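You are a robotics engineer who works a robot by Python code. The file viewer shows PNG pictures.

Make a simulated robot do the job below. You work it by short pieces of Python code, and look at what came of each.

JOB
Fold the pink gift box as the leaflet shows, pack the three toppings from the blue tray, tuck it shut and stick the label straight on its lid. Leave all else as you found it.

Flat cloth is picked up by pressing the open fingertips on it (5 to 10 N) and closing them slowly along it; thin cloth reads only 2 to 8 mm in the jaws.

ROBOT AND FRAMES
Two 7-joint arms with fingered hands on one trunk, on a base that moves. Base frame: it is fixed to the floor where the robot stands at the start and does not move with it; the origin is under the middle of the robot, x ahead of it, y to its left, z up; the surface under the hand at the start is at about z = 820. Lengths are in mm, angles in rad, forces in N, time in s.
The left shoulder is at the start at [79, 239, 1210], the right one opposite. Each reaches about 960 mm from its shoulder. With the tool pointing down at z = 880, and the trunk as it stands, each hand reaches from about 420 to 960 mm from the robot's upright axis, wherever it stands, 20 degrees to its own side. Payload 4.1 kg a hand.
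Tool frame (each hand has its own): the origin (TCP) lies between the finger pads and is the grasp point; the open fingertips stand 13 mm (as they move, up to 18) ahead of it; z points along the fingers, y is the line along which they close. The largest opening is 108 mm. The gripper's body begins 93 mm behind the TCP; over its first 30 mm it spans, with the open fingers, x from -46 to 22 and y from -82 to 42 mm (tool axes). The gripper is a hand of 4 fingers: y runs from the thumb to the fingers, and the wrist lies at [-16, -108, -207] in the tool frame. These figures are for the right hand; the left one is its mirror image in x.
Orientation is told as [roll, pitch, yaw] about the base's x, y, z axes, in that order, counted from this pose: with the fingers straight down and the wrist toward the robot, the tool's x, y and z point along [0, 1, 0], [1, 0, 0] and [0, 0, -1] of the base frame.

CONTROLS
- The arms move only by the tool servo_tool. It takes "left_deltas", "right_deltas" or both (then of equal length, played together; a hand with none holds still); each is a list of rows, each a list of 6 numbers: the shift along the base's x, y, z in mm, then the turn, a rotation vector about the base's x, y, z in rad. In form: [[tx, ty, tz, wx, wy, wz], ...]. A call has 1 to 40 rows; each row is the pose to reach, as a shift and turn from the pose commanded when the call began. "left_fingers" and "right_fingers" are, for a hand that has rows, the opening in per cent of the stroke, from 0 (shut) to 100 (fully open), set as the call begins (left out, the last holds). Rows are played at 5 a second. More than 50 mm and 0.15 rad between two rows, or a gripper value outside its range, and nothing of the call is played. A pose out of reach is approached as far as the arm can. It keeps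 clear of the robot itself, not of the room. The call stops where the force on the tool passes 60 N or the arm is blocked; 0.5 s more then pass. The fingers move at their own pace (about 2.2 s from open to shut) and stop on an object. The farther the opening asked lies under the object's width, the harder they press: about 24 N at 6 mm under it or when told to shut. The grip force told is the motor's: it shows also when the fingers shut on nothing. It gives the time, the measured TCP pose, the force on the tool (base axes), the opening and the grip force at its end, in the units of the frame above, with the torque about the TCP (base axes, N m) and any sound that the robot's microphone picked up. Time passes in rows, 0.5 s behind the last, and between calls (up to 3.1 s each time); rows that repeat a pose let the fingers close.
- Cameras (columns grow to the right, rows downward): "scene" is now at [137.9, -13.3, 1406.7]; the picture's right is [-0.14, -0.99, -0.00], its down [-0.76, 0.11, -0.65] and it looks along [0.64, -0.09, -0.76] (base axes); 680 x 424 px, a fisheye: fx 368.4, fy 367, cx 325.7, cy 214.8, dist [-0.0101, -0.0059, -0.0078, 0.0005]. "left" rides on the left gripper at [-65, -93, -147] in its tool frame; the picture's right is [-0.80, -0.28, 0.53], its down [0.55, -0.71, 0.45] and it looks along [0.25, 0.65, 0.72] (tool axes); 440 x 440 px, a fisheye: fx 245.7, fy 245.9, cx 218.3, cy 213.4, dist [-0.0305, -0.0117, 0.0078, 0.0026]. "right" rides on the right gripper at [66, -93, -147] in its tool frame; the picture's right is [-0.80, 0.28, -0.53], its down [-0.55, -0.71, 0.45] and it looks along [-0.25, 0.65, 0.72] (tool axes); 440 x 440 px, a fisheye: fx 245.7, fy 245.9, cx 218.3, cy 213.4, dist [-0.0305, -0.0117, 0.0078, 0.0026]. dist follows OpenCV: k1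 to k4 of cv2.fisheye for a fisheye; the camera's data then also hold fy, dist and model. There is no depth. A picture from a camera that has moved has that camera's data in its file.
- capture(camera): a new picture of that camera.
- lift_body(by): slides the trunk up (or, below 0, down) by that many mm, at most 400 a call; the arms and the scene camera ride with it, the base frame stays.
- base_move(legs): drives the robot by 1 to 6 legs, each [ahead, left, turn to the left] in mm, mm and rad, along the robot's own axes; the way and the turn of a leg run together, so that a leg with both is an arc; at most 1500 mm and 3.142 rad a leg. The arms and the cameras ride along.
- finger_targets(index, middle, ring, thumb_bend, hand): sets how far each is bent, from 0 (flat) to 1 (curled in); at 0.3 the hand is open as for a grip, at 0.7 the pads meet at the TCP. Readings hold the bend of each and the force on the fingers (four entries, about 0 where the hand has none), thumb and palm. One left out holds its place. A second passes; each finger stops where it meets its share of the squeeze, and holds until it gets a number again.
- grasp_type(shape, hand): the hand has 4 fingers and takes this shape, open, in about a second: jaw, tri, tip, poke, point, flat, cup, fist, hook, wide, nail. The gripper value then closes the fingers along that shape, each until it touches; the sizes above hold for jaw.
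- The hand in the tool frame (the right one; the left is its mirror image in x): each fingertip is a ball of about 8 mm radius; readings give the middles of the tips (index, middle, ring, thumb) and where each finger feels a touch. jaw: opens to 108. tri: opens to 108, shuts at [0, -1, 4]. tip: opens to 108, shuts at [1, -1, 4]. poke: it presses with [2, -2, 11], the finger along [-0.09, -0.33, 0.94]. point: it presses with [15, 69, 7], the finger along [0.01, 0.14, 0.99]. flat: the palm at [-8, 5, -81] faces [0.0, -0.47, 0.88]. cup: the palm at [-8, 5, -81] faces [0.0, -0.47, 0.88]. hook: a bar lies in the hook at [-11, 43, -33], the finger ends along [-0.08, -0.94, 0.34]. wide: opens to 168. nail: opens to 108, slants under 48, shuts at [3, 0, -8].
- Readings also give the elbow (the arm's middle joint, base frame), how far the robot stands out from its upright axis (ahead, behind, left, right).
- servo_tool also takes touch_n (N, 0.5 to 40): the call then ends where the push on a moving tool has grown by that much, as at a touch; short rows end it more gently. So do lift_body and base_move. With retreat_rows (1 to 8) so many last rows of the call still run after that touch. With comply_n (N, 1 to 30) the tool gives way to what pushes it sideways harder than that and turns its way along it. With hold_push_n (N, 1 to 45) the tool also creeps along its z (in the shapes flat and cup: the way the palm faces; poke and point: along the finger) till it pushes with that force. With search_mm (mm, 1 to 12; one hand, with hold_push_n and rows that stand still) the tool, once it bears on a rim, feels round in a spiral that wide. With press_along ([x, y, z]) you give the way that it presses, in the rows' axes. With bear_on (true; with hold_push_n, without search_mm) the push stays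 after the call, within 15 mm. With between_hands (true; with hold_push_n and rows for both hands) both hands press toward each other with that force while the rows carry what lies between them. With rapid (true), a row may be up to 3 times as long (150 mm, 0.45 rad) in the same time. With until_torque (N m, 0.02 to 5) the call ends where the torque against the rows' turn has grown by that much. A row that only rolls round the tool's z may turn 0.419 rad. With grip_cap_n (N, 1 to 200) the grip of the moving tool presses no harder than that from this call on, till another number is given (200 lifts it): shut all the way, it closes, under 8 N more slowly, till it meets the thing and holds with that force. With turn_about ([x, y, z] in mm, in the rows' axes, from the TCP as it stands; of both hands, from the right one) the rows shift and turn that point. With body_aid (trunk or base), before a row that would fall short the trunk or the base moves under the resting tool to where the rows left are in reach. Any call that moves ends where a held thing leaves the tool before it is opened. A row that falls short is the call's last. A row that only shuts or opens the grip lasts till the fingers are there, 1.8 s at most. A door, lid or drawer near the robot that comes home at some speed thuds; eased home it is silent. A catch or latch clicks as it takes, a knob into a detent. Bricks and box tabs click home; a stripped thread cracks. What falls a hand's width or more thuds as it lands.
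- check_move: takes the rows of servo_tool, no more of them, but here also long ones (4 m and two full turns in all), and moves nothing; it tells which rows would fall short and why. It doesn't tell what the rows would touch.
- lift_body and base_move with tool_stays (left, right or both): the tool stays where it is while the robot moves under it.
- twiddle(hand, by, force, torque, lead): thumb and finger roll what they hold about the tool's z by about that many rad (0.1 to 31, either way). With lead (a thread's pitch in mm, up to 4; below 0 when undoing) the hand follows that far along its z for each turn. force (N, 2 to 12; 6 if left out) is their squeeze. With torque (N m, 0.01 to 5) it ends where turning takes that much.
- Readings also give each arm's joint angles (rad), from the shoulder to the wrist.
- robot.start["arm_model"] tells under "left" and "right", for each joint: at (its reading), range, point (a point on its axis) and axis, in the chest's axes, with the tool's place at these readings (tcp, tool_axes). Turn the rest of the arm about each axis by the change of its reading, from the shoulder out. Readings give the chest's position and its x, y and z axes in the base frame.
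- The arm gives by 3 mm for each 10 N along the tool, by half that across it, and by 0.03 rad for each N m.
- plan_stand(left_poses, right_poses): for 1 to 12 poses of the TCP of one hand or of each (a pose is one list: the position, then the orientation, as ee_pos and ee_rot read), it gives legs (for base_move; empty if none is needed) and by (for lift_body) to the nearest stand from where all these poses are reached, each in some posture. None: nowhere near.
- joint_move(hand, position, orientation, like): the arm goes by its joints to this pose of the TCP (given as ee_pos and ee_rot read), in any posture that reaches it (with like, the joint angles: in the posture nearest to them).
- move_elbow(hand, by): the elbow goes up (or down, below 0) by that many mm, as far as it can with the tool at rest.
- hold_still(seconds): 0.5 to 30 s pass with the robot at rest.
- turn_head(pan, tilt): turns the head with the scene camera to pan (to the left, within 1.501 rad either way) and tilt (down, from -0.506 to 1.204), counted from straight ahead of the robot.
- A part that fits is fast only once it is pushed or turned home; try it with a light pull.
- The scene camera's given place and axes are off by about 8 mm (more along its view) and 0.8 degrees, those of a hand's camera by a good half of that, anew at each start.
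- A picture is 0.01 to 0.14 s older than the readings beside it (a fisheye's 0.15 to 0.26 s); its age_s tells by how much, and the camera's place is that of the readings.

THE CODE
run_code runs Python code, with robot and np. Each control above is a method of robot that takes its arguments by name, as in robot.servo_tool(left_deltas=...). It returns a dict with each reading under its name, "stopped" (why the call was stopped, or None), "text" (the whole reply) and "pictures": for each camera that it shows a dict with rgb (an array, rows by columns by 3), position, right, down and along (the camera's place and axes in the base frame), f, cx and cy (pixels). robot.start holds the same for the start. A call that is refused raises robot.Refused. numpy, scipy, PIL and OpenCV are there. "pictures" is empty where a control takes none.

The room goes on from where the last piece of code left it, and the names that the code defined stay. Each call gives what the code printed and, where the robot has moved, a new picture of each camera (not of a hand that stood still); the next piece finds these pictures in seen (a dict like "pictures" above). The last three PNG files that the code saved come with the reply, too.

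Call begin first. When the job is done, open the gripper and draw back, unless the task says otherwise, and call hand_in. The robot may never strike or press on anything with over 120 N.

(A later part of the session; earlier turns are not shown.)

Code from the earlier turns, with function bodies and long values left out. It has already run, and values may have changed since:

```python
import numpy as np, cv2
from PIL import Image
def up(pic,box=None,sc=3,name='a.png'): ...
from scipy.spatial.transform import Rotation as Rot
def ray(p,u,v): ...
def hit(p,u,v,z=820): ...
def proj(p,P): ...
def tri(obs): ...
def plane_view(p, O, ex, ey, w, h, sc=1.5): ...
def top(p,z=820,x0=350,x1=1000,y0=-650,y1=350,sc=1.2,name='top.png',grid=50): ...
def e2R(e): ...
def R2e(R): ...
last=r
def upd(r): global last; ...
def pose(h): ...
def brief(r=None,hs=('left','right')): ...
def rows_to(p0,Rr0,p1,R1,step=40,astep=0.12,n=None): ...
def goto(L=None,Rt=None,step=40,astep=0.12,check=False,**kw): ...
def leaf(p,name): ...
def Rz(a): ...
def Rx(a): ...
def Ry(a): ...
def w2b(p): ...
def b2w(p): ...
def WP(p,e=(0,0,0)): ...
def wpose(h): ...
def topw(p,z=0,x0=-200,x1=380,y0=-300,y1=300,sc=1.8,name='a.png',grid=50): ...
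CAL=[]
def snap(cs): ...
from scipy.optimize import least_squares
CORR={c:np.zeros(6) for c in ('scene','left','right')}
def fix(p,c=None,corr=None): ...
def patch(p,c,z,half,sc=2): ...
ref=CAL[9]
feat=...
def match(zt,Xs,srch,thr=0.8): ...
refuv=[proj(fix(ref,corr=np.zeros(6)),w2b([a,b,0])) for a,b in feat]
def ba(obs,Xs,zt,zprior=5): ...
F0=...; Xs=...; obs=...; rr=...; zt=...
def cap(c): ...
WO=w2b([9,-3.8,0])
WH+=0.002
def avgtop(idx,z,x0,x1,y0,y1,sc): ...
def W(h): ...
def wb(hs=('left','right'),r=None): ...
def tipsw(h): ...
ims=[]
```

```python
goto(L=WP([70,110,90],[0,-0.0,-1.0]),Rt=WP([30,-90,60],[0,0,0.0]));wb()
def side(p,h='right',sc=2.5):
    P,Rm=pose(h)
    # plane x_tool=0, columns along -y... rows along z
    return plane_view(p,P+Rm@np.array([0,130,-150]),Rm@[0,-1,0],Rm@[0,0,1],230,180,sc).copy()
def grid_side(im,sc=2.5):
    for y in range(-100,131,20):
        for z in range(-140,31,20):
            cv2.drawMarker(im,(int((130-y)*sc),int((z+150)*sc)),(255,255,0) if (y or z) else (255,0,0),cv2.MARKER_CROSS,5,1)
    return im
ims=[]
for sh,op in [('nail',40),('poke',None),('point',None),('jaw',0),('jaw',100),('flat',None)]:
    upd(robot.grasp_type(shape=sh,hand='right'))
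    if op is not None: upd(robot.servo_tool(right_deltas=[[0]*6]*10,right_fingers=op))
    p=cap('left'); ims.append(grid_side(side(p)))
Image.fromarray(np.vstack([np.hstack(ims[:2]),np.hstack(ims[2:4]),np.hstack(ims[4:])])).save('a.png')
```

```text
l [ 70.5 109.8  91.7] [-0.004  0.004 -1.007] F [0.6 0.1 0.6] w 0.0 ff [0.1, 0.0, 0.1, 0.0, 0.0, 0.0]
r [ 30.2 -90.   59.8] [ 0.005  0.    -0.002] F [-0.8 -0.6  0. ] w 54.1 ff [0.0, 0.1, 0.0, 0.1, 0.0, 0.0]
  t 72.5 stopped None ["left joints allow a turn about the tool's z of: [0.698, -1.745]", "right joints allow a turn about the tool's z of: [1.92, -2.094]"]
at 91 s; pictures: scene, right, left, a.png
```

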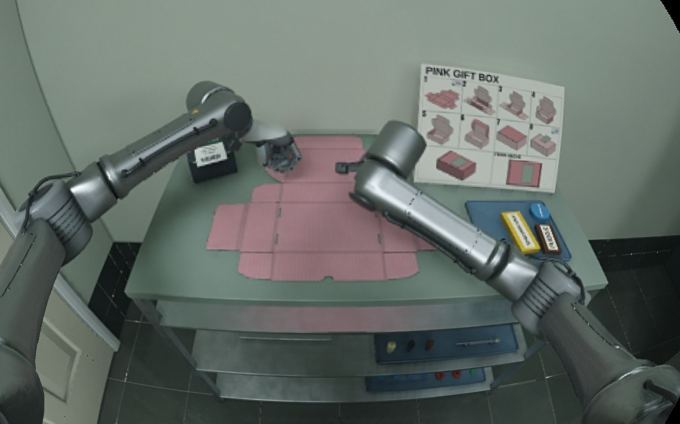

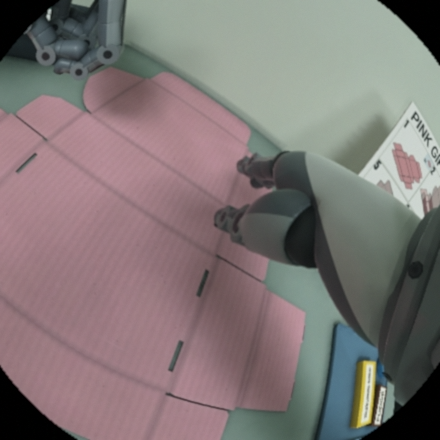

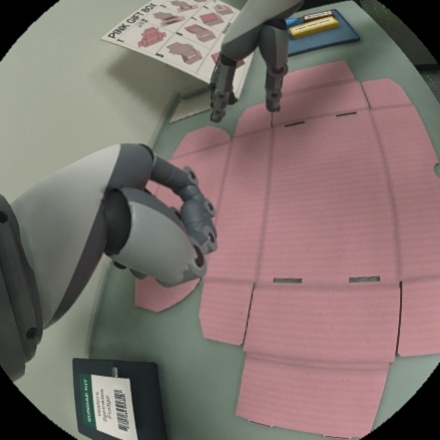

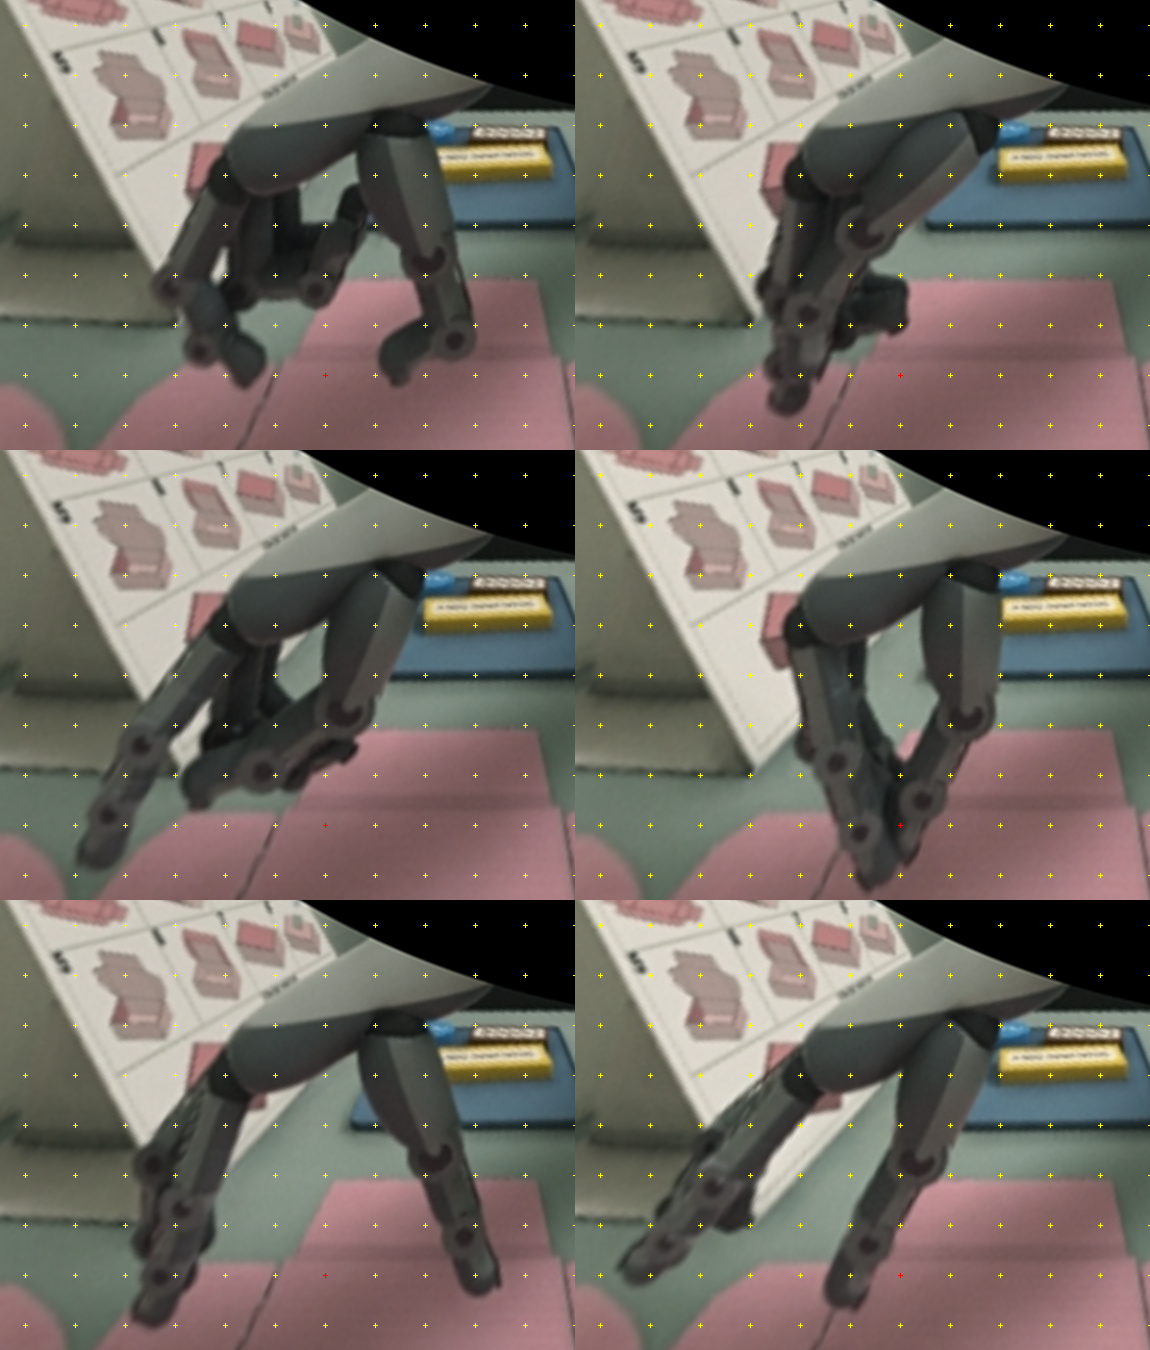

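```python
def shape(h,sh,op=None,wait=1.0):
    upd(robot.grasp_type(shape=sh,hand=h))
    if op is not None: upd(robot.servo_tool(**{h+'_deltas':[[0]*6]*10,h+'_fingers':op}))
    elif wait: upd(robot.hold_still(seconds=wait))
def rel(h,d,rv=(0,0,0),step=10,astep=0.1,n=None,**kw):
    d=Rz(WH)@np.array(d,float); rv=Rz(WH)@np.array(rv,float)
    if n is None: n=min(40,max(1,int(np.ceil(max(np.linalg.norm(d)/step,np.linalg.norm(rv)/astep)))))
    rows=[list(d*(i+1)/n)+list(rv*(i+1)/n) for i in range(n)]
    return upd(robot.servo_tool(**{h+'_deltas':rows},**kw))
goto(L=WP([0,200,100],[0,0,-0.5]),Rt=WP([-60,-200,100],[0,0,0.3]))
shape('left','poke',wait=2); print(last['left_fingertips'])
goto(L=WP([-120,230,30],[0,0,-0.5]));wb()
rel('left',[0,0,-30],step=2,touch_n=2.5);wb(['left']);print(tipsw('left')[0])
upd(robot.hold_still(seconds=0.5));wb(['left']);print(tipsw('left')[0])
rel('left',[0,0,20])
goto(L=WP([0,60,30],[0,0,-0.5]))
rel('left',[0,0,-30],step=2,touch_n=2.5);wb(['left']);print(tipsw('left')[0])
upd(robot.hold_still(seconds=0.5));wb(['left']);print(tipsw('left')[0])
```

```text
[[-2.5, 0.6, 2.9], [10.0, -3.7, -52.1], [27.3, -8.4, -58.7], [-6.1, -2.5, -44.9]]
l [-119.8  230.2   31.4] [-0.003 -0.002 -0.499] F [0.5 1.6 0.3] w 0.0 ff [0.0, 0.1, 0.1, 0.0, 0.0, 0.0]
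r [ -61.5 -198.9  100. ] [-0.002  0.003  0.304] F [-0.1 -0.1 -0.6] w 0.0 ff [0.0, 0.0, 0.0, 0.0, 0.1, 0.0]
  t 97.3 stopped None ["left joints allow a turn about the tool's z of: [3.84, -1.222]"]
l [-119.   229.8   12.4] [-0.003  0.002 -0.501] F [ 0.6  1.4 -0.2] w 0.0 ff [0.3, 0.0, 0.1, 0.0, 0.0, 0.1]
  t 100.0 stopped stopped in row 11 (left hand): the force on the tool changed by as much as was asked; the commanded pose now lies on the row's line, as far along as the tool got ["left joints allow a turn about the tool's z of: [3.84, -2.094]", "stopped in row 11 (left hand): the force on the tool changed by as much as was asked; the commanded pose now lies on the row's line, as far along as the tool got"]
[-120.64706495  228.73151772    8.90692273]
l [-119.1  229.8   12.4] [-0.003  0.002 -0.501] F [ 0.7  0.5 -0.3] w 0.0 ff [0.1, 0.1, 0.1, 0.0, 0.0, 0.1]
  t 100.5 stopped None []
[-121.03465148  228.01962193    9.50911882]
l [ 2.6 59.4 15.2] [ 0.004  0.003 -0.495] F [-0.5  0.5  0.1] w 0.0 ff [0.4, 0.0, 0.0, 0.0, 0.0, 0.0]
  t 106.2 stopped stopped in row 10 (left hand): the force on the tool changed by as much as was asked; the commanded pose now lies on the row's line, as far along as the tool got ["left joints allow a turn about the tool's z of: [1.745, -2.443]", "stopped in row 10 (left hand): the force on the tool changed by as much as was asked; the commanded pose now lies on the row's line, as far along as the tool got"]
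[ 2.79221153 56.64406776 11.68634382]
l [ 2.5 59.3 15. ] [ 0.004  0.003 -0.495] F [-0.3 -0.8  0.5] w 0.0 ff [0.1, 0.0, 0.1, 0.0, 0.0, 0.0]
  t 106.7 stopped None []
[ 0.73192318 57.64069135 12.09323631]
at 107 s; pictures: scene, right, left
```

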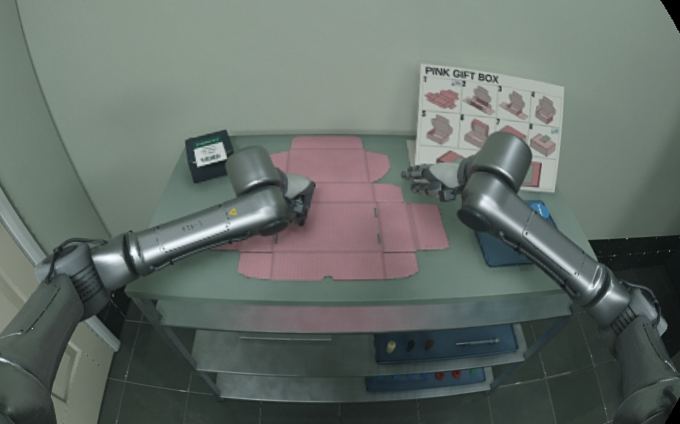

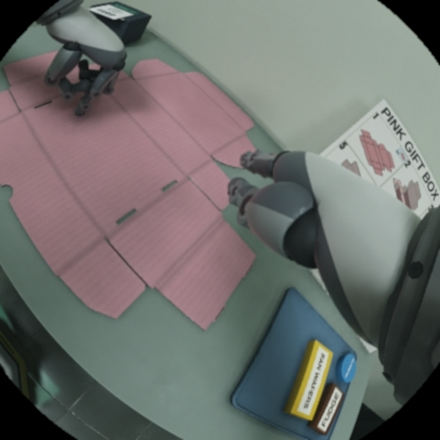

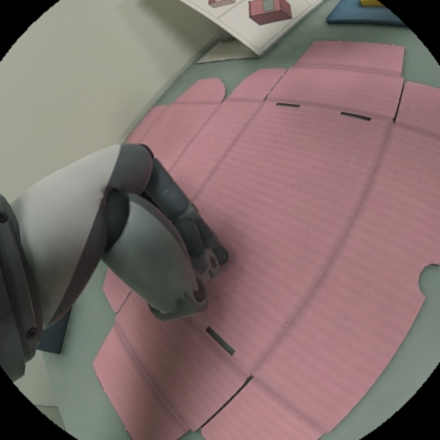

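```python
rel('left',[0,0,15])
goto(L=WP([0,40,22],[0,0,-1.0]))
def press(h,n=8,rows=8,**kw):
    return upd(robot.servo_tool(**{h+'_deltas':[[0]*6]*rows},hold_push_n=n,bear_on=True,**kw))
rel('left',[0,0,-7],step=3)
press('left',8);wb(['left']);print(last['left_fingertips'])
shape('right','nail',40); upd(robot.hold_still(seconds=1)); print(last['right_fingertips'])
def tipto(h,tip,target,e):
    Rm=e if np.shape(e)==(3,3) else e2R(e)
    return WP(np.array(target,float)-Rm@np.array(tip,float),Rm)
th=np.array(last['right_fingertips'][3])
T=tipto('right',th,[-160,-55,40],[0,-0.15,0])
print(goto(Rt=T,check=True))
goto(Rt=T);wb();print(tipsw('right'))
rel('right',[0,0,-18]);
rel('right',[0,0,-16],step=1.5,touch_n=2);wb();print(tipsw('right'))
```

```text
l [-0.  40.4 14.1] [-1.000e-03 -4.000e-03 -1.006e+00] F [-1.8 -1.   7.6] w 0.0 ff [7.1, 0.1, 0.0, 0.0, 0.1, 0.1]
  t 111.8 stopped None ["left joints allow a turn about the tool's z of: [1.222, -2.793]"]
[[-2.0, 0.1, 3.3], [10.0, -3.7, -52.1], [27.3, -8.4, -58.7], [-6.1, -2.5, -44.9]]
[[1.6, 30.1, -8.0], [-9.5, -3.7, -51.1], [-27.6, -8.3, -58.4], [-0.8, -30.6, -8.9]]
every row is in reach
right fingertips at the last pose, as now bent (base frame): [[650.0, -281.0, 868.0], [618.0, -306.0, 906.0], [619.0, -323.0, 913.0], [596.0, -305.0, 861.0]]
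l [-0.4 40.8 14.5] [-0.002 -0.005 -1.006] F [-2.8  1.1  9.1] w 0.0 ff [8.7, 0.0, 0.1, 0.0, 0.1, 0.1]
r [-128.   -54.1   37.7] [ 0.001 -0.152 -0.001] F [ 0.3 -0.4 -0.4] w 44.1 ff [0.0, 0.1, 0.0, 0.0, 0.1, 0.0]
  t 118.8 stopped None ["right joints allow a turn about the tool's z of: [0.873, -4.014]"]
[[ -99.44473899  -52.58313384   50.16694216]
 [-139.39047436  -63.68628811   87.64117586]
 [-145.05813292  -81.78792045   94.14260286]
 [-159.58316281  -54.9238954    41.86327936]]
l [ 0.8 41.8 12.6] [ 1.000e-03 -2.000e-03 -1.003e+00] F [ 0.5 -2.3  7.5] w 0.0 ff [7.3, 0.0, 0.0, 0.0, 0.0, 0.0]
r [-128.2  -52.     4.4] [ 0.003 -0.151  0.001] F [ 0.2 -0.6  1. ] w 43.8 ff [0.0, 0.0, 0.1, 0.0, 0.1, 0.0]
  t 122.5 stopped stopped in row 11 (right hand): the force on the tool changed by as much as was asked; the commanded pose now lies on the row's line, as far along as the tool got ["right joints allow a turn about the tool's z of: [1.047, -3.84]", "stopped in row 11 (right hand): the force on the tool changed by as much as was asked; the commanded pose now lies on the row's line, as far along as the tool got"]
[[ -99.66625174  -50.40734354   16.84152649]
 [-139.5487552   -61.67648152   54.33355827]
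 [-145.16823058  -79.80392858   60.8048147 ]
 [-159.3369083   -52.76820501    8.15941392]]
at 122 s; pictures: scene, right, left
```

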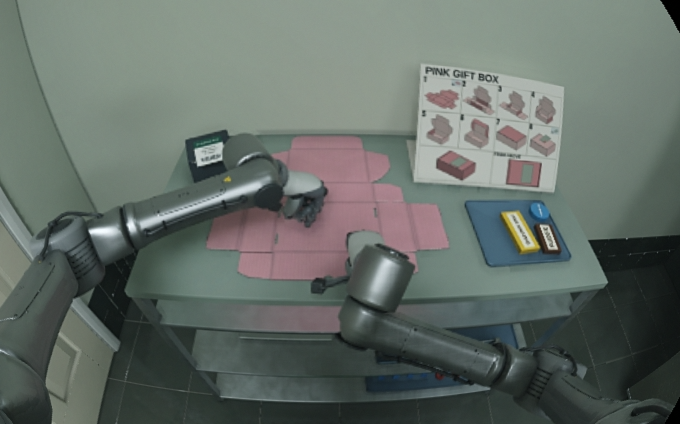

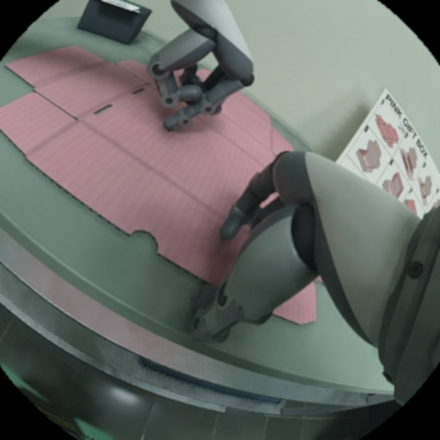

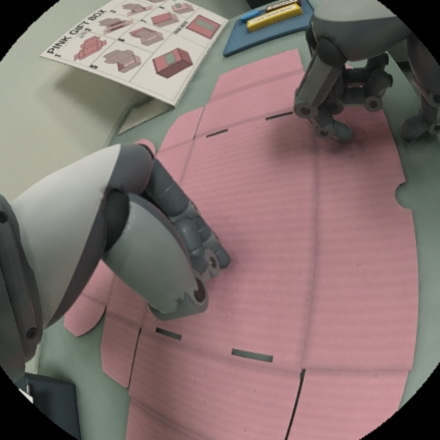

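```python
def zoom(p,P,half=60,sc=6):
    uv=proj(p,w2b(P)); u,v=int(uv[0]),int(uv[1])
    im=cv2.getRectSubPix(p['rgb'],(2*half,2*half),(u,v))
    return cv2.resize(im,None,fx=sc,fy=sc,interpolation=cv2.INTER_CUBIC)
ims=[]
for k in range(4):
    rel('right',[4,0,0],n=4,hold_push_n=2.5,press_along=[0,0,-1]);wb(['right']);print(tipsw('right')[3],last['right_fingertips'][3])
    ims.append(np.vstack([zoom(cap('right'),[-146,-52,5],40,4),zoom(cap('left'),[-146,-52,5],40,4)]))
    if abs((Rz(-WH)@last['right_contact_force'])[0])>6: break
Image.fromarray(np.hstack(ims)).save('a.png')
```

```text
r [-124.5  -52.9    4.7] [ 0.004 -0.149  0.001] F [-1.5  0.5  3. ] w 44.1 ff [0.0, 0.0, 0.1, 0.0, 3.3, 0.1]
  t 123.8 stopped None ["right joints allow a turn about the tool's z of: [1.047, -3.84]"]
[-155.57519266  -53.61763557    8.5209243 ] [-0.7, -30.2, -8.4]
r [-120.   -52.9    5.7] [ 0.003 -0.149  0.001] F [0.2 0.3 1.1] w 43.2 ff [0.0, 0.0, 0.0, 0.1, 1.5, 0.1]
  t 125.0 stopped None ["right joints allow a turn about the tool's z of: [1.047, -3.84]"]
[-151.08124933  -53.66775884    9.52164561] [-0.7, -30.2, -8.4]
r [-116.3  -52.5    5.2] [ 0.003 -0.147  0.   ] F [-1.7 -0.2  3.4] w 44.7 ff [0.1, 0.1, 0.0, 0.0, 5.1, 0.1]
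  t 126.3 stopped None ["right joints allow a turn about the tool's z of: [1.047, -3.84]"]
[-148.06113509  -54.37266602    9.58624121] [-1.8, -30.8, -9.0]
r [-114.1  -53.3    6.1] [ 0.003 -0.147  0.   ] F [-4.6 -0.8  1.9] w 44.8 ff [0.1, 0.0, 0.1, 0.1, 4.8, 0.0]
  t 127.7 stopped None ["right joints allow a turn about the tool's z of: [1.047, -3.84]"]
[-145.88584341  -55.12639416   10.48624121] [-1.8, -30.8, -9.0]
at 128 s; pictures: scene, right, a.png
```

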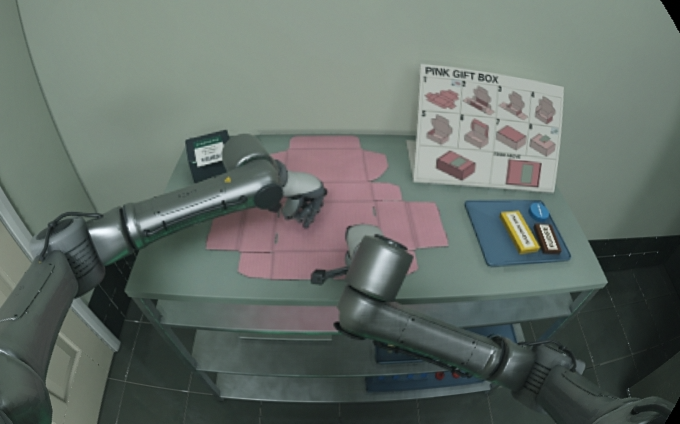

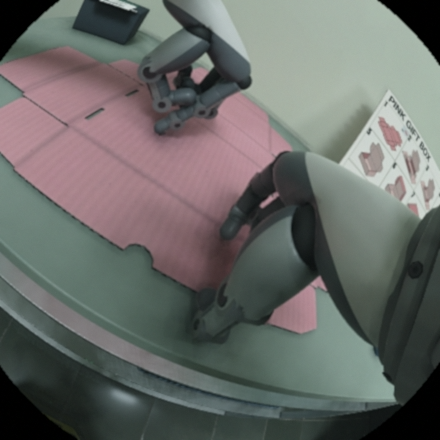

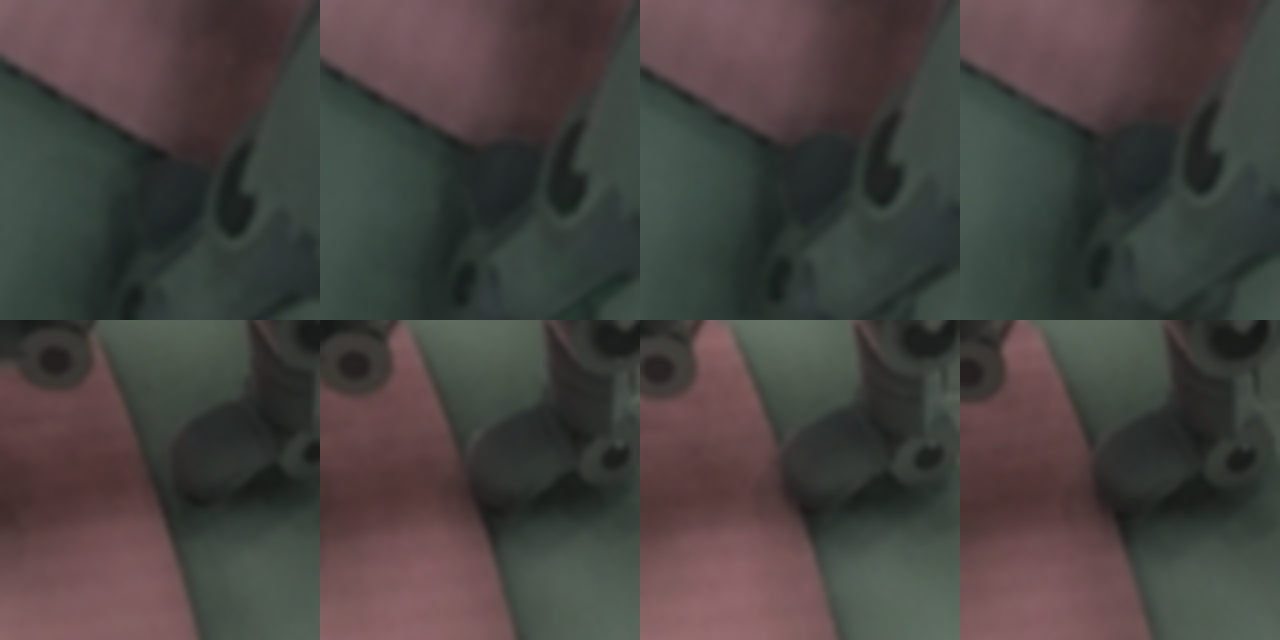

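```python
ims=[]
for k in range(3):
    rel('right',[0.3+0.4*k,0,4],n=3);wb();print(tipsw('right')[3],last['right_fingertips'][3])
    ims.append(np.vstack([zoom(cap('right'),[-146,-52,5],40,4),zoom(cap('left'),[-146,-52,5],40,4)]))
Image.fromarray(np.hstack(ims)).save('a.png')
```

```text
l [ 1.8 42.9 12. ] [ 1.000e-03  0.000e+00 -1.004e+00] F [2.  0.9 8. ] w 0.0 ff [8.5, 0.0, 0.0, 0.0, 0.0, 0.0]
r [-114.   -53.5    8.5] [ 0.001 -0.149 -0.   ] F [-1.9 -0.1 -1.3] w 42.2 ff [0.0, 0.0, 0.1, 0.0, 1.9, 0.0]
  t 129.0 stopped None ["right joints allow a turn about the tool's z of: [1.047, -3.84]"]
[-143.49626536  -54.17450583   12.65947413] [-0.7, -28.6, -8.5]
l [ 1.8 43.  11.9] [ 1.000e-03  0.000e+00 -1.004e+00] F [1.1 0.2 8.5] w 0.0 ff [8.4, 0.0, 0.1, 0.0, 0.0, 0.0]
r [-112.7  -52.2   11.7] [ 0.002 -0.15   0.   ] F [-0.5 -0.9  0.8] w 43.2 ff [0.0, 0.0, 0.1, 0.0, 0.0, 0.0]
  t 129.9 stopped None ["right joints allow a turn about the tool's z of: [1.047, -3.84]"]
[-143.17119625  -52.35466179   16.50187378] [-0.1, -29.4, -9.3]
l [ 1.6 43.1 12.2] [ 1.000e-03  0.000e+00 -1.004e+00] F [-0.4  0.7  9.2] w 0.0 ff [9.0, 0.1, 0.1, 0.0, 0.0, 0.0]
r [-110.4  -52.    16.3] [ 0.002 -0.15   0.   ] F [ 1.1 -0.3 -0.4] w 43.2 ff [0.0, 0.1, 0.0, 0.0, 0.0, 0.1]
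  t 130.9 stopped None ["right joints allow a turn about the tool's z of: [1.047, -3.84]"]
[-140.81372641  -52.10499016   21.10187378] [-0.1, -29.4, -9.3]
at 131 s; pictures: scene, right, a.png
```

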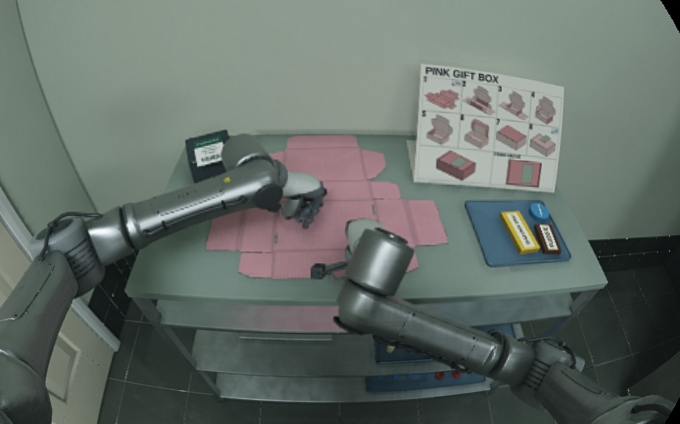

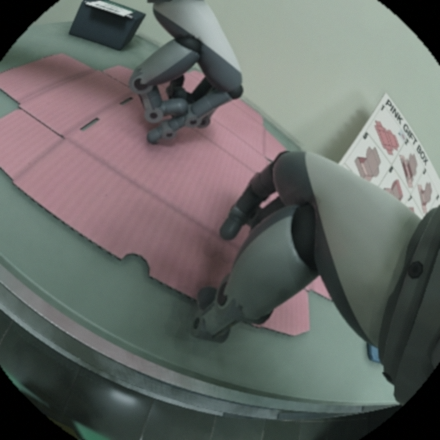

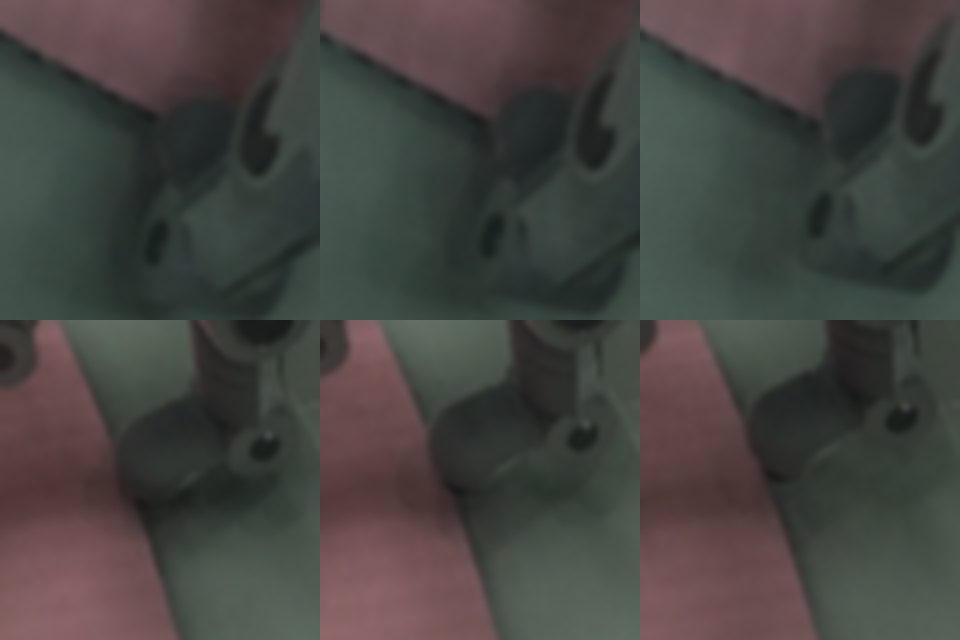

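```python
rel('right',[-20,0,40],step=20); rel('left',[0,0,60],step=20)
shape('left','jaw',100)
# ---- model: panels in flat coordinates
def mir(P): return [(x,-y) for x,y in P]
PAN={}
PAN['base']=(None,None,[(-74.5,-117),(74.5,-117),(74.5,117),(-74.5,117)])
PAN['F']=('base',((-74.5,0),(0,1)),[(-74.5,-113),(-74.5,113),(-145.5,113),(-145.5,10),(-137,5),(-137,-5),(-145.5,-10),(-145.5,-113)])
PAN['B']=('base',((74.5,0),(0,-1)),[(74.5,-113),(74.5,113),(145,113),(145,-113)])
PAN['lid']=('B',((145,0),(0,-1)),[(145,-104.5),(145,104.5),(290,104.5),(290,-104.5)])
PAN['T']=('lid',((290,0),(0,-1)),[(290,-100),(290,100),(338,100),(350,93),(355,82),(355,-82),(350,-93),(338,-100)])
ear=[(77.5,113),(77.5,180),(81,183.5),(128,183.5),(141,160),(144,113)]
wing=[(148,104.5),(152,120),(163,136),(185,153),(210,166),(262,166),(283,104.5)]
for sd,sg in (('L',1),('R',-1)):
    m=(lambda P:P) if sg>0 else mir
    PAN['eF'+sd]=('F',((0,113*sg),(sg,0)),m([(-x,y) for x,y in ear]))
    PAN['eB'+sd]=('B',((0,113*sg),(sg,0)),m(ear))
    PAN['w'+sd]=('lid',((0,104.5*sg),(sg,0)),m(wing))
    PAN['S'+sd]=('base',((0,117*sg),(sg,0)),m([(-75.5,117),(75.5,117),(75.5,188),(-75.5,188)]))
    PAN['P'+sd]=('S'+sd,((0,188*sg),(sg,0)),m([(-71.5,188),(71.5,188),(71.5,195),(-71.5,195)]))
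    PAN['I'+sd]=('P'+sd,((0,195*sg),(sg,0)),m([(-71.5,195),(71.5,195),(68.5,264),(53,264),(51,267),(27,267),(25,264),(-25,264),(-27,267),(-51,267),(-53,264),(-68.5,264)]))
SLOT=[[(sx*24,sy*108),(sx*54.5,sy*108),(sx*54.5,sy*112.5),(sx*24,sy*112.5)] for sx in(1,-1) for sy in(1,-1)]
ZH=1.5
box={'x':0,'y':0,'a':0}; ang={k:0. for k in PAN}
def boxT(b=None):
    b=b or box; T=np.eye(4); T[:3,:3]=Rz(b['a'])@Ry(b.get('pitch',0))@Rx(b.get('roll',0)); T[:3,3]=[b['x'],b['y'],ZH+b.get('z',0)]; return T
def panT(k,A=None,b=None):
    A=A or ang; par,hg,_=PAN[k]
    if par is None: return boxT(b)
    o=np.array([*hg[0],0.]); ax=np.array([*hg[1],0.]); Rm=Rot.from_rotvec(ax*np.radians(A[k])).as_matrix()
    T=np.eye(4);T[:3,:3]=Rm;T[:3,3]=o-Rm@o
    return panT(par,A,b)@T
def ppt(k,xy,n=0,A=None,b=None):
    xy=np.asarray(xy,float); T=panT(k,A,b); P=np.concatenate([xy,np.full(xy.shape[:-1]+(1,),n)],-1)
    return P@T[:3,:3].T+T[:3,3]
def dens(P,n=8):
    P=np.array(P,float);Q=np.roll(P,-1,0); t=np.arange(n)[None,:,None]/n
    return (P[:,None]*(1-t)+Q[:,None]*t).reshape(-1,P.shape[1])
def overlay(p,sc=2.4,crop=None,keys=None,A=None,b=None,draw=True):
    im=cv2.resize(p['rgb'],None,fx=sc,fy=sc,interpolation=cv2.INTER_CUBIC)
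    if draw:
        polys=[(k,PAN[k][2]) for k in (keys or PAN)]+[('base',s_) for s_ in SLOT]
        for k,P in polys:
            uv=(proj(p,w2b(ppt(k,dens(P),0,A,b)))+0.5)*sc-0.5
            cv2.polylines(im,[np.round(uv*16).astype(np.int32)],True,(0,255,255) if k[0] in 'ewT' else (255,255,0),1,cv2.LINE_AA,4)
    if crop: im=im[int(crop[1]*sc):int(crop[3]*sc),int(crop[0]*sc):int(crop[2]*sc)]
    return im
def sv(im,name): Image.fromarray(np.ascontiguousarray(im)).save(name)
def pinkness(p):
    g=np.log(p['rgb'].astype(np.float32)+6); return cv2.GaussianBlur(g[...,0]-g[...,1],(0,0),0.7)
from scipy.ndimage import map_coordinates
from scipy.optimize import minimize
def samp(img,uv): return map_coordinates(img,[uv[...,1],uv[...,0]],order=1,mode='nearest')
def fit_slots(pics,b0=None,rng=True):
    b0=dict(b0 or box)
    pts=np.array([(sx*x,sy*110.2) for sx in(1,-1) for sy in (1,-1) for x in np.linspace(26,52.5,8)])
    out=np.array([(sx*x,sy*y) for sx in(1,-1) for sy in (1,-1) for x,y in [(20,110.2),(58.5,110.2),(22,110.2),(56.5,110.2),(30,105),(40,105),(50,105),(35,105)]])
    ims=[pinkness(p) for p in pics]
    def f(v):
        b=dict(x=v[0],y=v[1],a=v[2]/100); s_=0
        for p,im in zip(pics,ims):
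            s_+=samp(im,proj(p,w2b(ppt('base',pts,0.5,b=b)))).mean()-samp(im,proj(p,w2b(ppt('base',out,0.5,b=b)))).mean()
        return s_
    best=None
    for dx in ((-8,0,8) if rng else (0,)):
        for dy in ((-6,-3,0,3,6) if rng else (0,)):
            for da in ((-5,0,5) if rng else (0,)):
                v0=np.array([b0['x']+dx,b0['y']+dy,b0['a']*100+da])
                o=minimize(f,v0,method='Nelder-Mead',options=dict(initial_simplex=v0+np.vstack([np.zeros(3),np.eye(3)*1.5]),xatol=0.1,fatol=1e-4))
                if best is None or o.fun<best.fun: best=o
    return dict(x=round(best.x[0],1),y=round(best.x[1],1),a=round(best.x[2]/100,4)),round(best.fun,3)
goto(L=WP([0,150,120],[0,0,-0.7]),Rt=WP([-20,-150,120],[0,0,0.7]))
upd(robot.hold_still(seconds=0.5))
C={c:cap(c) for c in ('scene','left','right')}
for c in C: print(c,fit_slots([C[c]],dict(x=3,y=0,a=0.04)))
box,_=fit_slots([C['left'],C['right']],dict(x=3,y=0,a=0.04));print(box)
sv(overlay(C['scene'],3,(150,100,500,310)),'a.png');sv(overlay(C['right']),'b.png')
```

```text
scene ({'x': np.float64(4.3), 'y': np.float64(2.8), 'a': np.float64(0.0345)}, np.float64(-0.09))
left ({'x': np.float64(6.8), 'y': np.float64(3.9), 'a': np.float64(0.0357)}, np.float64(-0.135))
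right ({'x': np.float64(3.2), 'y': np.float64(1.9), 'a': np.float64(0.0424)}, np.float64(-0.12))
{'x': np.float64(5.9), 'y': np.float64(3.2), 'a': np.float64(0.0297)}
at 139 s; pictures: scene, right, left, a.png, b.png
```

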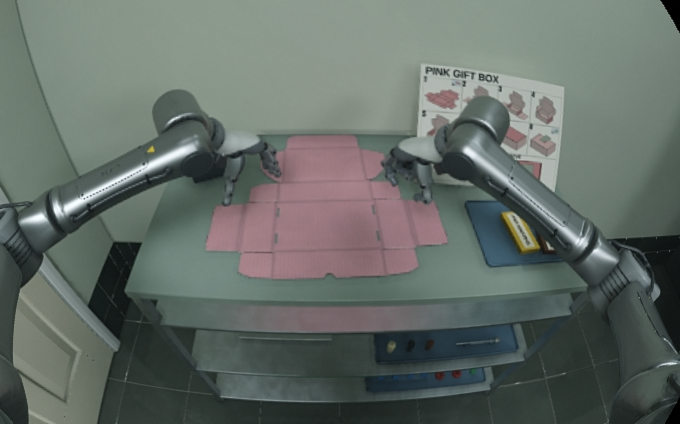

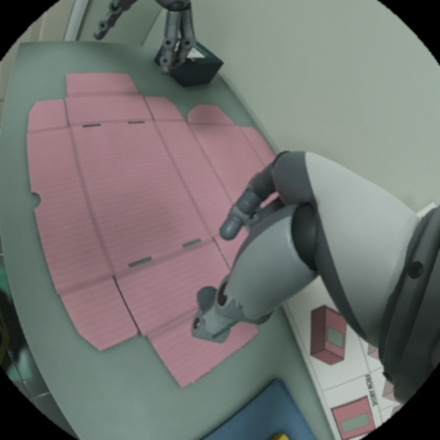

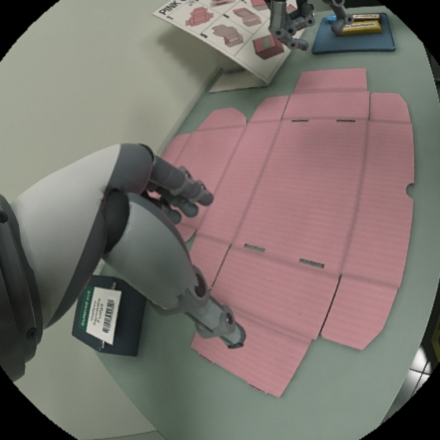

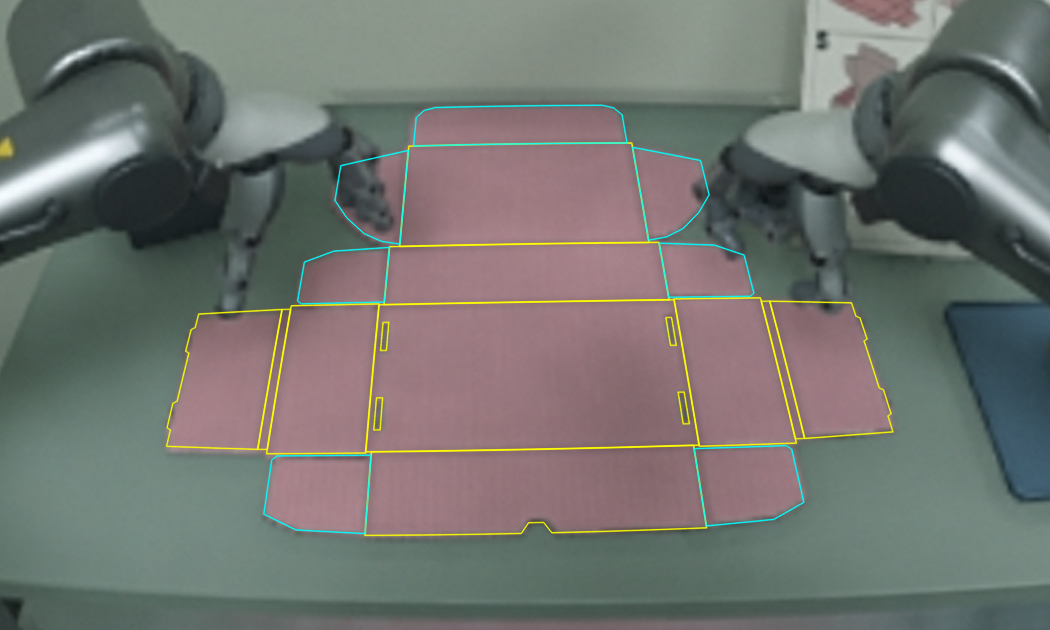

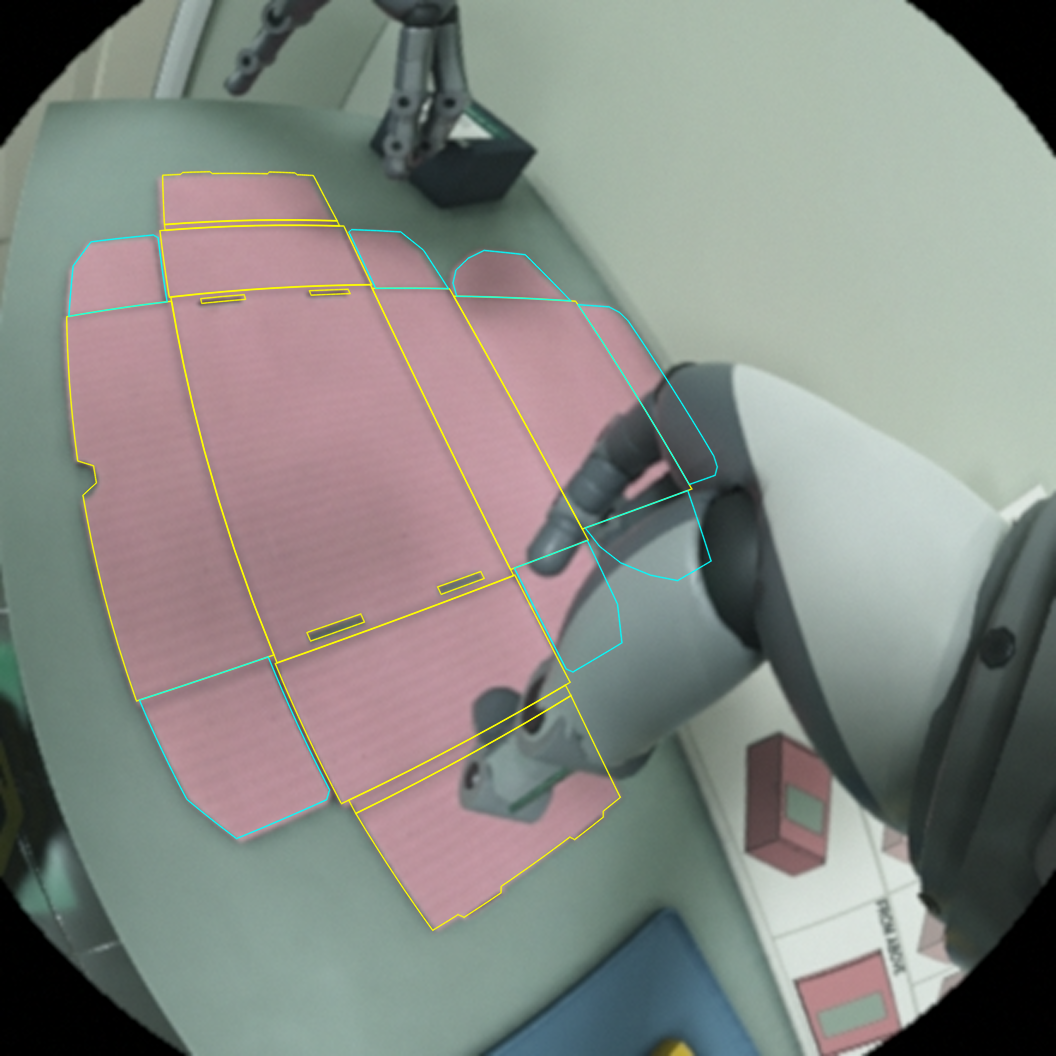

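```python
box=dict(x=5,y=3,a=0.036)
T=WP([20,40,30],[0,0,-1.45]); print(goto(L=T,check=True).split('\n')[0])
goto(L=T); rel('left',[0,0,-14],step=5)
press('left',15,rows=10);wb(['left'])
th=np.array([-0.8,-30.6,-8.9])
e0=ppt('F',[-145.5,-30]);print(e0)
goto(Rt=tipto('right',th,[e0[0]-12,e0[1],50],[0,-0.2,0.036]))
goto(Rt=tipto('right',th,[e0[0]-12,e0[1],16],[0,-0.2,0.036]),step=15)
rel('right',[0,0,-12],step=1.5,touch_n=2);wb();print(tipsw('right')[3])
ims=[]
for k in range(6):
    rel('right',[3,0,0],n=3,hold_push_n=2.5,press_along=[0,0,-1]);wb(['right']);print(tipsw('right')[3],last['right_fingertips'][3])
    ims.append(np.vstack([zoom(cap('right'),e0,40,3),zoom(cap('left'),e0,40,3)]))
    if abs((Rz(-WH)@last['right_contact_force'])[0])>5.5: break
Image.fromarray(np.hstack(ims)).save('a.png')
```

```text
every row is in reach
l [20.1 39.8 13.2] [ 0.003 -0.026 -1.451] F [-2.6  3.8 14.5] w 106.2 ff [0.0, 13.0, 0.0, 0.0, 2.0, 0.0]
  t 144.6 stopped None ["left joints allow a turn about the tool's z of: [0.524, -2.793]"]
[-139.32595945  -32.21743076    1.5       ]
l [19.5 39.6 14.1] [ 1.000e-03 -2.300e-02 -1.449e+00] F [-1.8  2.3 15.7] w 100.8 ff [0.1, 12.7, 0.0, 0.1, 2.1, 0.0]
r [-118.9  -29.2    5.7] [ 0.001 -0.198  0.036] F [-1.5 -0.   1. ] w 43.2 ff [0.1, 0.0, 0.1, 0.0, 1.1, 0.0]
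  t 150.2 stopped stopped in row 8 (right hand): the force on the tool changed by as much as was asked; the commanded pose now lies on the row's line, as far along as the tool got ["right joints allow a turn about the tool's z of: [1.047, -5.585]", "stopped in row 8 (right hand): the force on the tool changed by as much as was asked; the commanded pose now lies on the row's line, as far along as the tool got"]
[-149.51418415  -30.46247674    9.03495482]
r [-116.3  -28.9    6.1] [ 0.001 -0.198  0.036] F [-1.  -0.1  2.8] w 44.0 ff [0.1, 0.0, 0.0, 0.0, 2.5, 0.0]
  t 151.5 stopped None ["right joints allow a turn about the tool's z of: [1.047, -5.585]"]
[-146.8971331   -30.10047702    9.43495482] [-0.1, -29.4, -9.3]
r [-112.   -29.1    6.6] [ 0.001 -0.198  0.036] F [-1.3 -0.2  1. ] w 43.8 ff [0.0, 0.0, 0.0, 0.0, 2.0, 0.0]
  t 152.9 stopped None ["right joints allow a turn about the tool's z of: [1.047, -3.665]"]
[-142.6626543   -30.27132576    9.93495482] [-0.1, -29.4, -9.3]
r [-111.4  -28.8    5.5] [ 0.001 -0.196  0.036] F [-2.9  0.9  2.4] w 45.0 ff [0.1, 0.1, 0.0, 0.0, 6.0, 0.0]
  t 154.2 stopped None ["right joints allow a turn about the tool's z of: [1.047, -3.665]"]
[-143.7926669   -32.15643681    9.03407921] [-2.2, -31.2, -9.8]
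r [-108.9  -30.1    6.2] [ 0.002 -0.195  0.036] F [-6.5 -2.   3.6] w 46.1 ff [0.1, 0.1, 0.1, 0.0, 9.1, 0.0]
  t 155.7 stopped None ["right joints allow a turn about the tool's z of: [1.047, -3.665]"]
[-141.95268686  -33.798453      9.02018615] [-2.5, -32.0, -9.2]
at 156 s; pictures: scene, right, left, a.png
```

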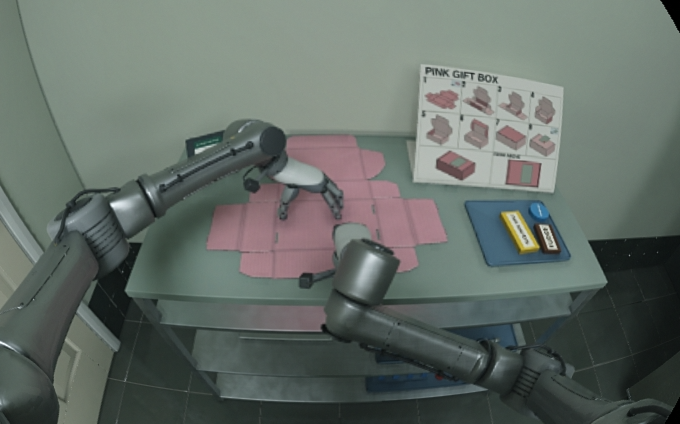

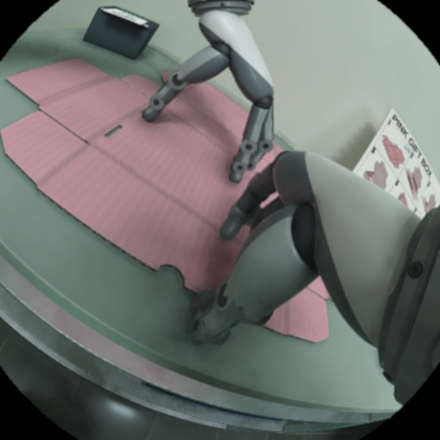

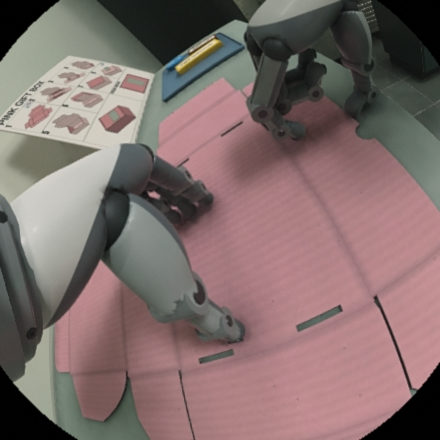

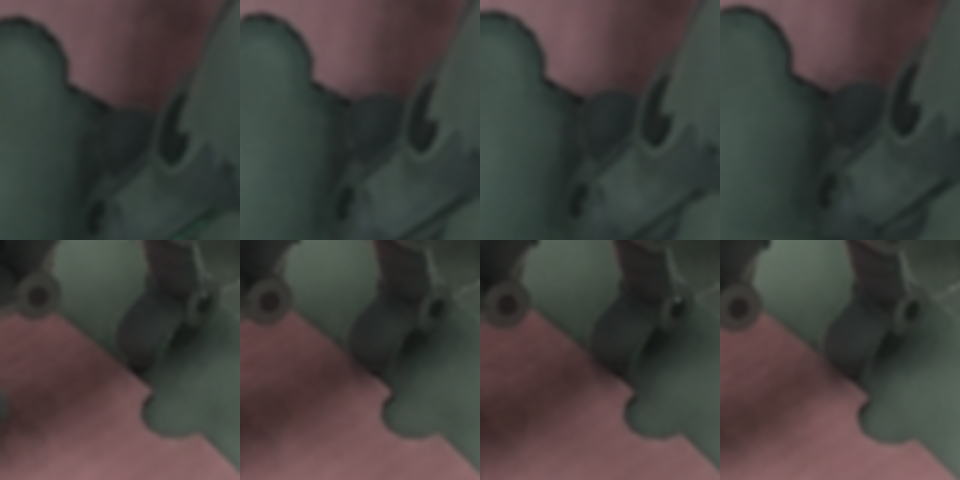

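```python
ims=[]
for k in range(5):
    rel('right',[0.3+0.35*k,0,4],n=3);wb(['right']);print(tipsw('right')[3],last['right_fingertips'][3])
    ims.append(np.vstack([zoom(cap('right'),e0,40,3),zoom(cap('left'),e0,40,3)]))
    if last['right_finger forces'][4]<0.3: break
Image.fromarray(np.hstack(ims)).save('a.png')
```

```text
r [-108.  -30.    9.] [ 0.001 -0.195  0.038] F [-8.1 -1.2 -1.3] w 43.4 ff [0.1, 0.0, 0.0, 0.0, 8.6, 0.0]
  t 159.2 stopped None ["right joints allow a turn about the tool's z of: [1.047, -3.665]"]
[-138.62649236  -32.08431594   12.11242889] [-0.9, -29.5, -9.0]
r [-108.4  -30.    12. ] [ 0.    -0.197  0.038] F [-8.5 -0.7 -0.8] w 43.6 ff [0.0, 0.0, 0.1, 0.1, 8.1, 0.0]
  t 160.6 stopped None ["right joints allow a turn about the tool's z of: [1.047, -3.665]"]
[-139.07870605  -32.11426529   15.05194045] [-0.9, -29.5, -9.0]
r [-106.9  -29.6   15.3] [ 0.001 -0.196  0.039] F [-8.1 -2.  -0.7] w 43.6 ff [0.0, 0.0, 0.0, 0.0, 8.2, 0.0]
  t 162.1 stopped None ["right joints allow a turn about the tool's z of: [1.047, -3.665]"]
[-137.49619555  -31.70256456   18.38174271] [-0.9, -29.5, -9.0]
r [-106.3  -29.7   19.5] [ 0.001 -0.196  0.039] F [-9.3 -1.8 -1.8] w 44.2 ff [0.0, 0.1, 0.0, 0.0, 8.1, 0.0]
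  t 163.3 stopped None ["right joints allow a turn about the tool's z of: [1.047, -3.665]"]
[-136.90151834  -31.83046692   22.58174271] [-0.9, -29.5, -9.0]
r [-105.2  -30.4   24.6] [ 0.002 -0.196  0.037] F [-8.9 -1.6 -0.2] w 44.3 ff [0.1, 0.1, 0.0, 0.1, 8.9, 0.0]
  t 164.8 stopped None ["right joints allow a turn about the tool's z of: [1.047, -3.665]"]
[-137.50470977  -33.66669266   26.9356066 ] [-2.1, -31.3, -8.6]
at 165 s; pictures: scene, right, a.png
```

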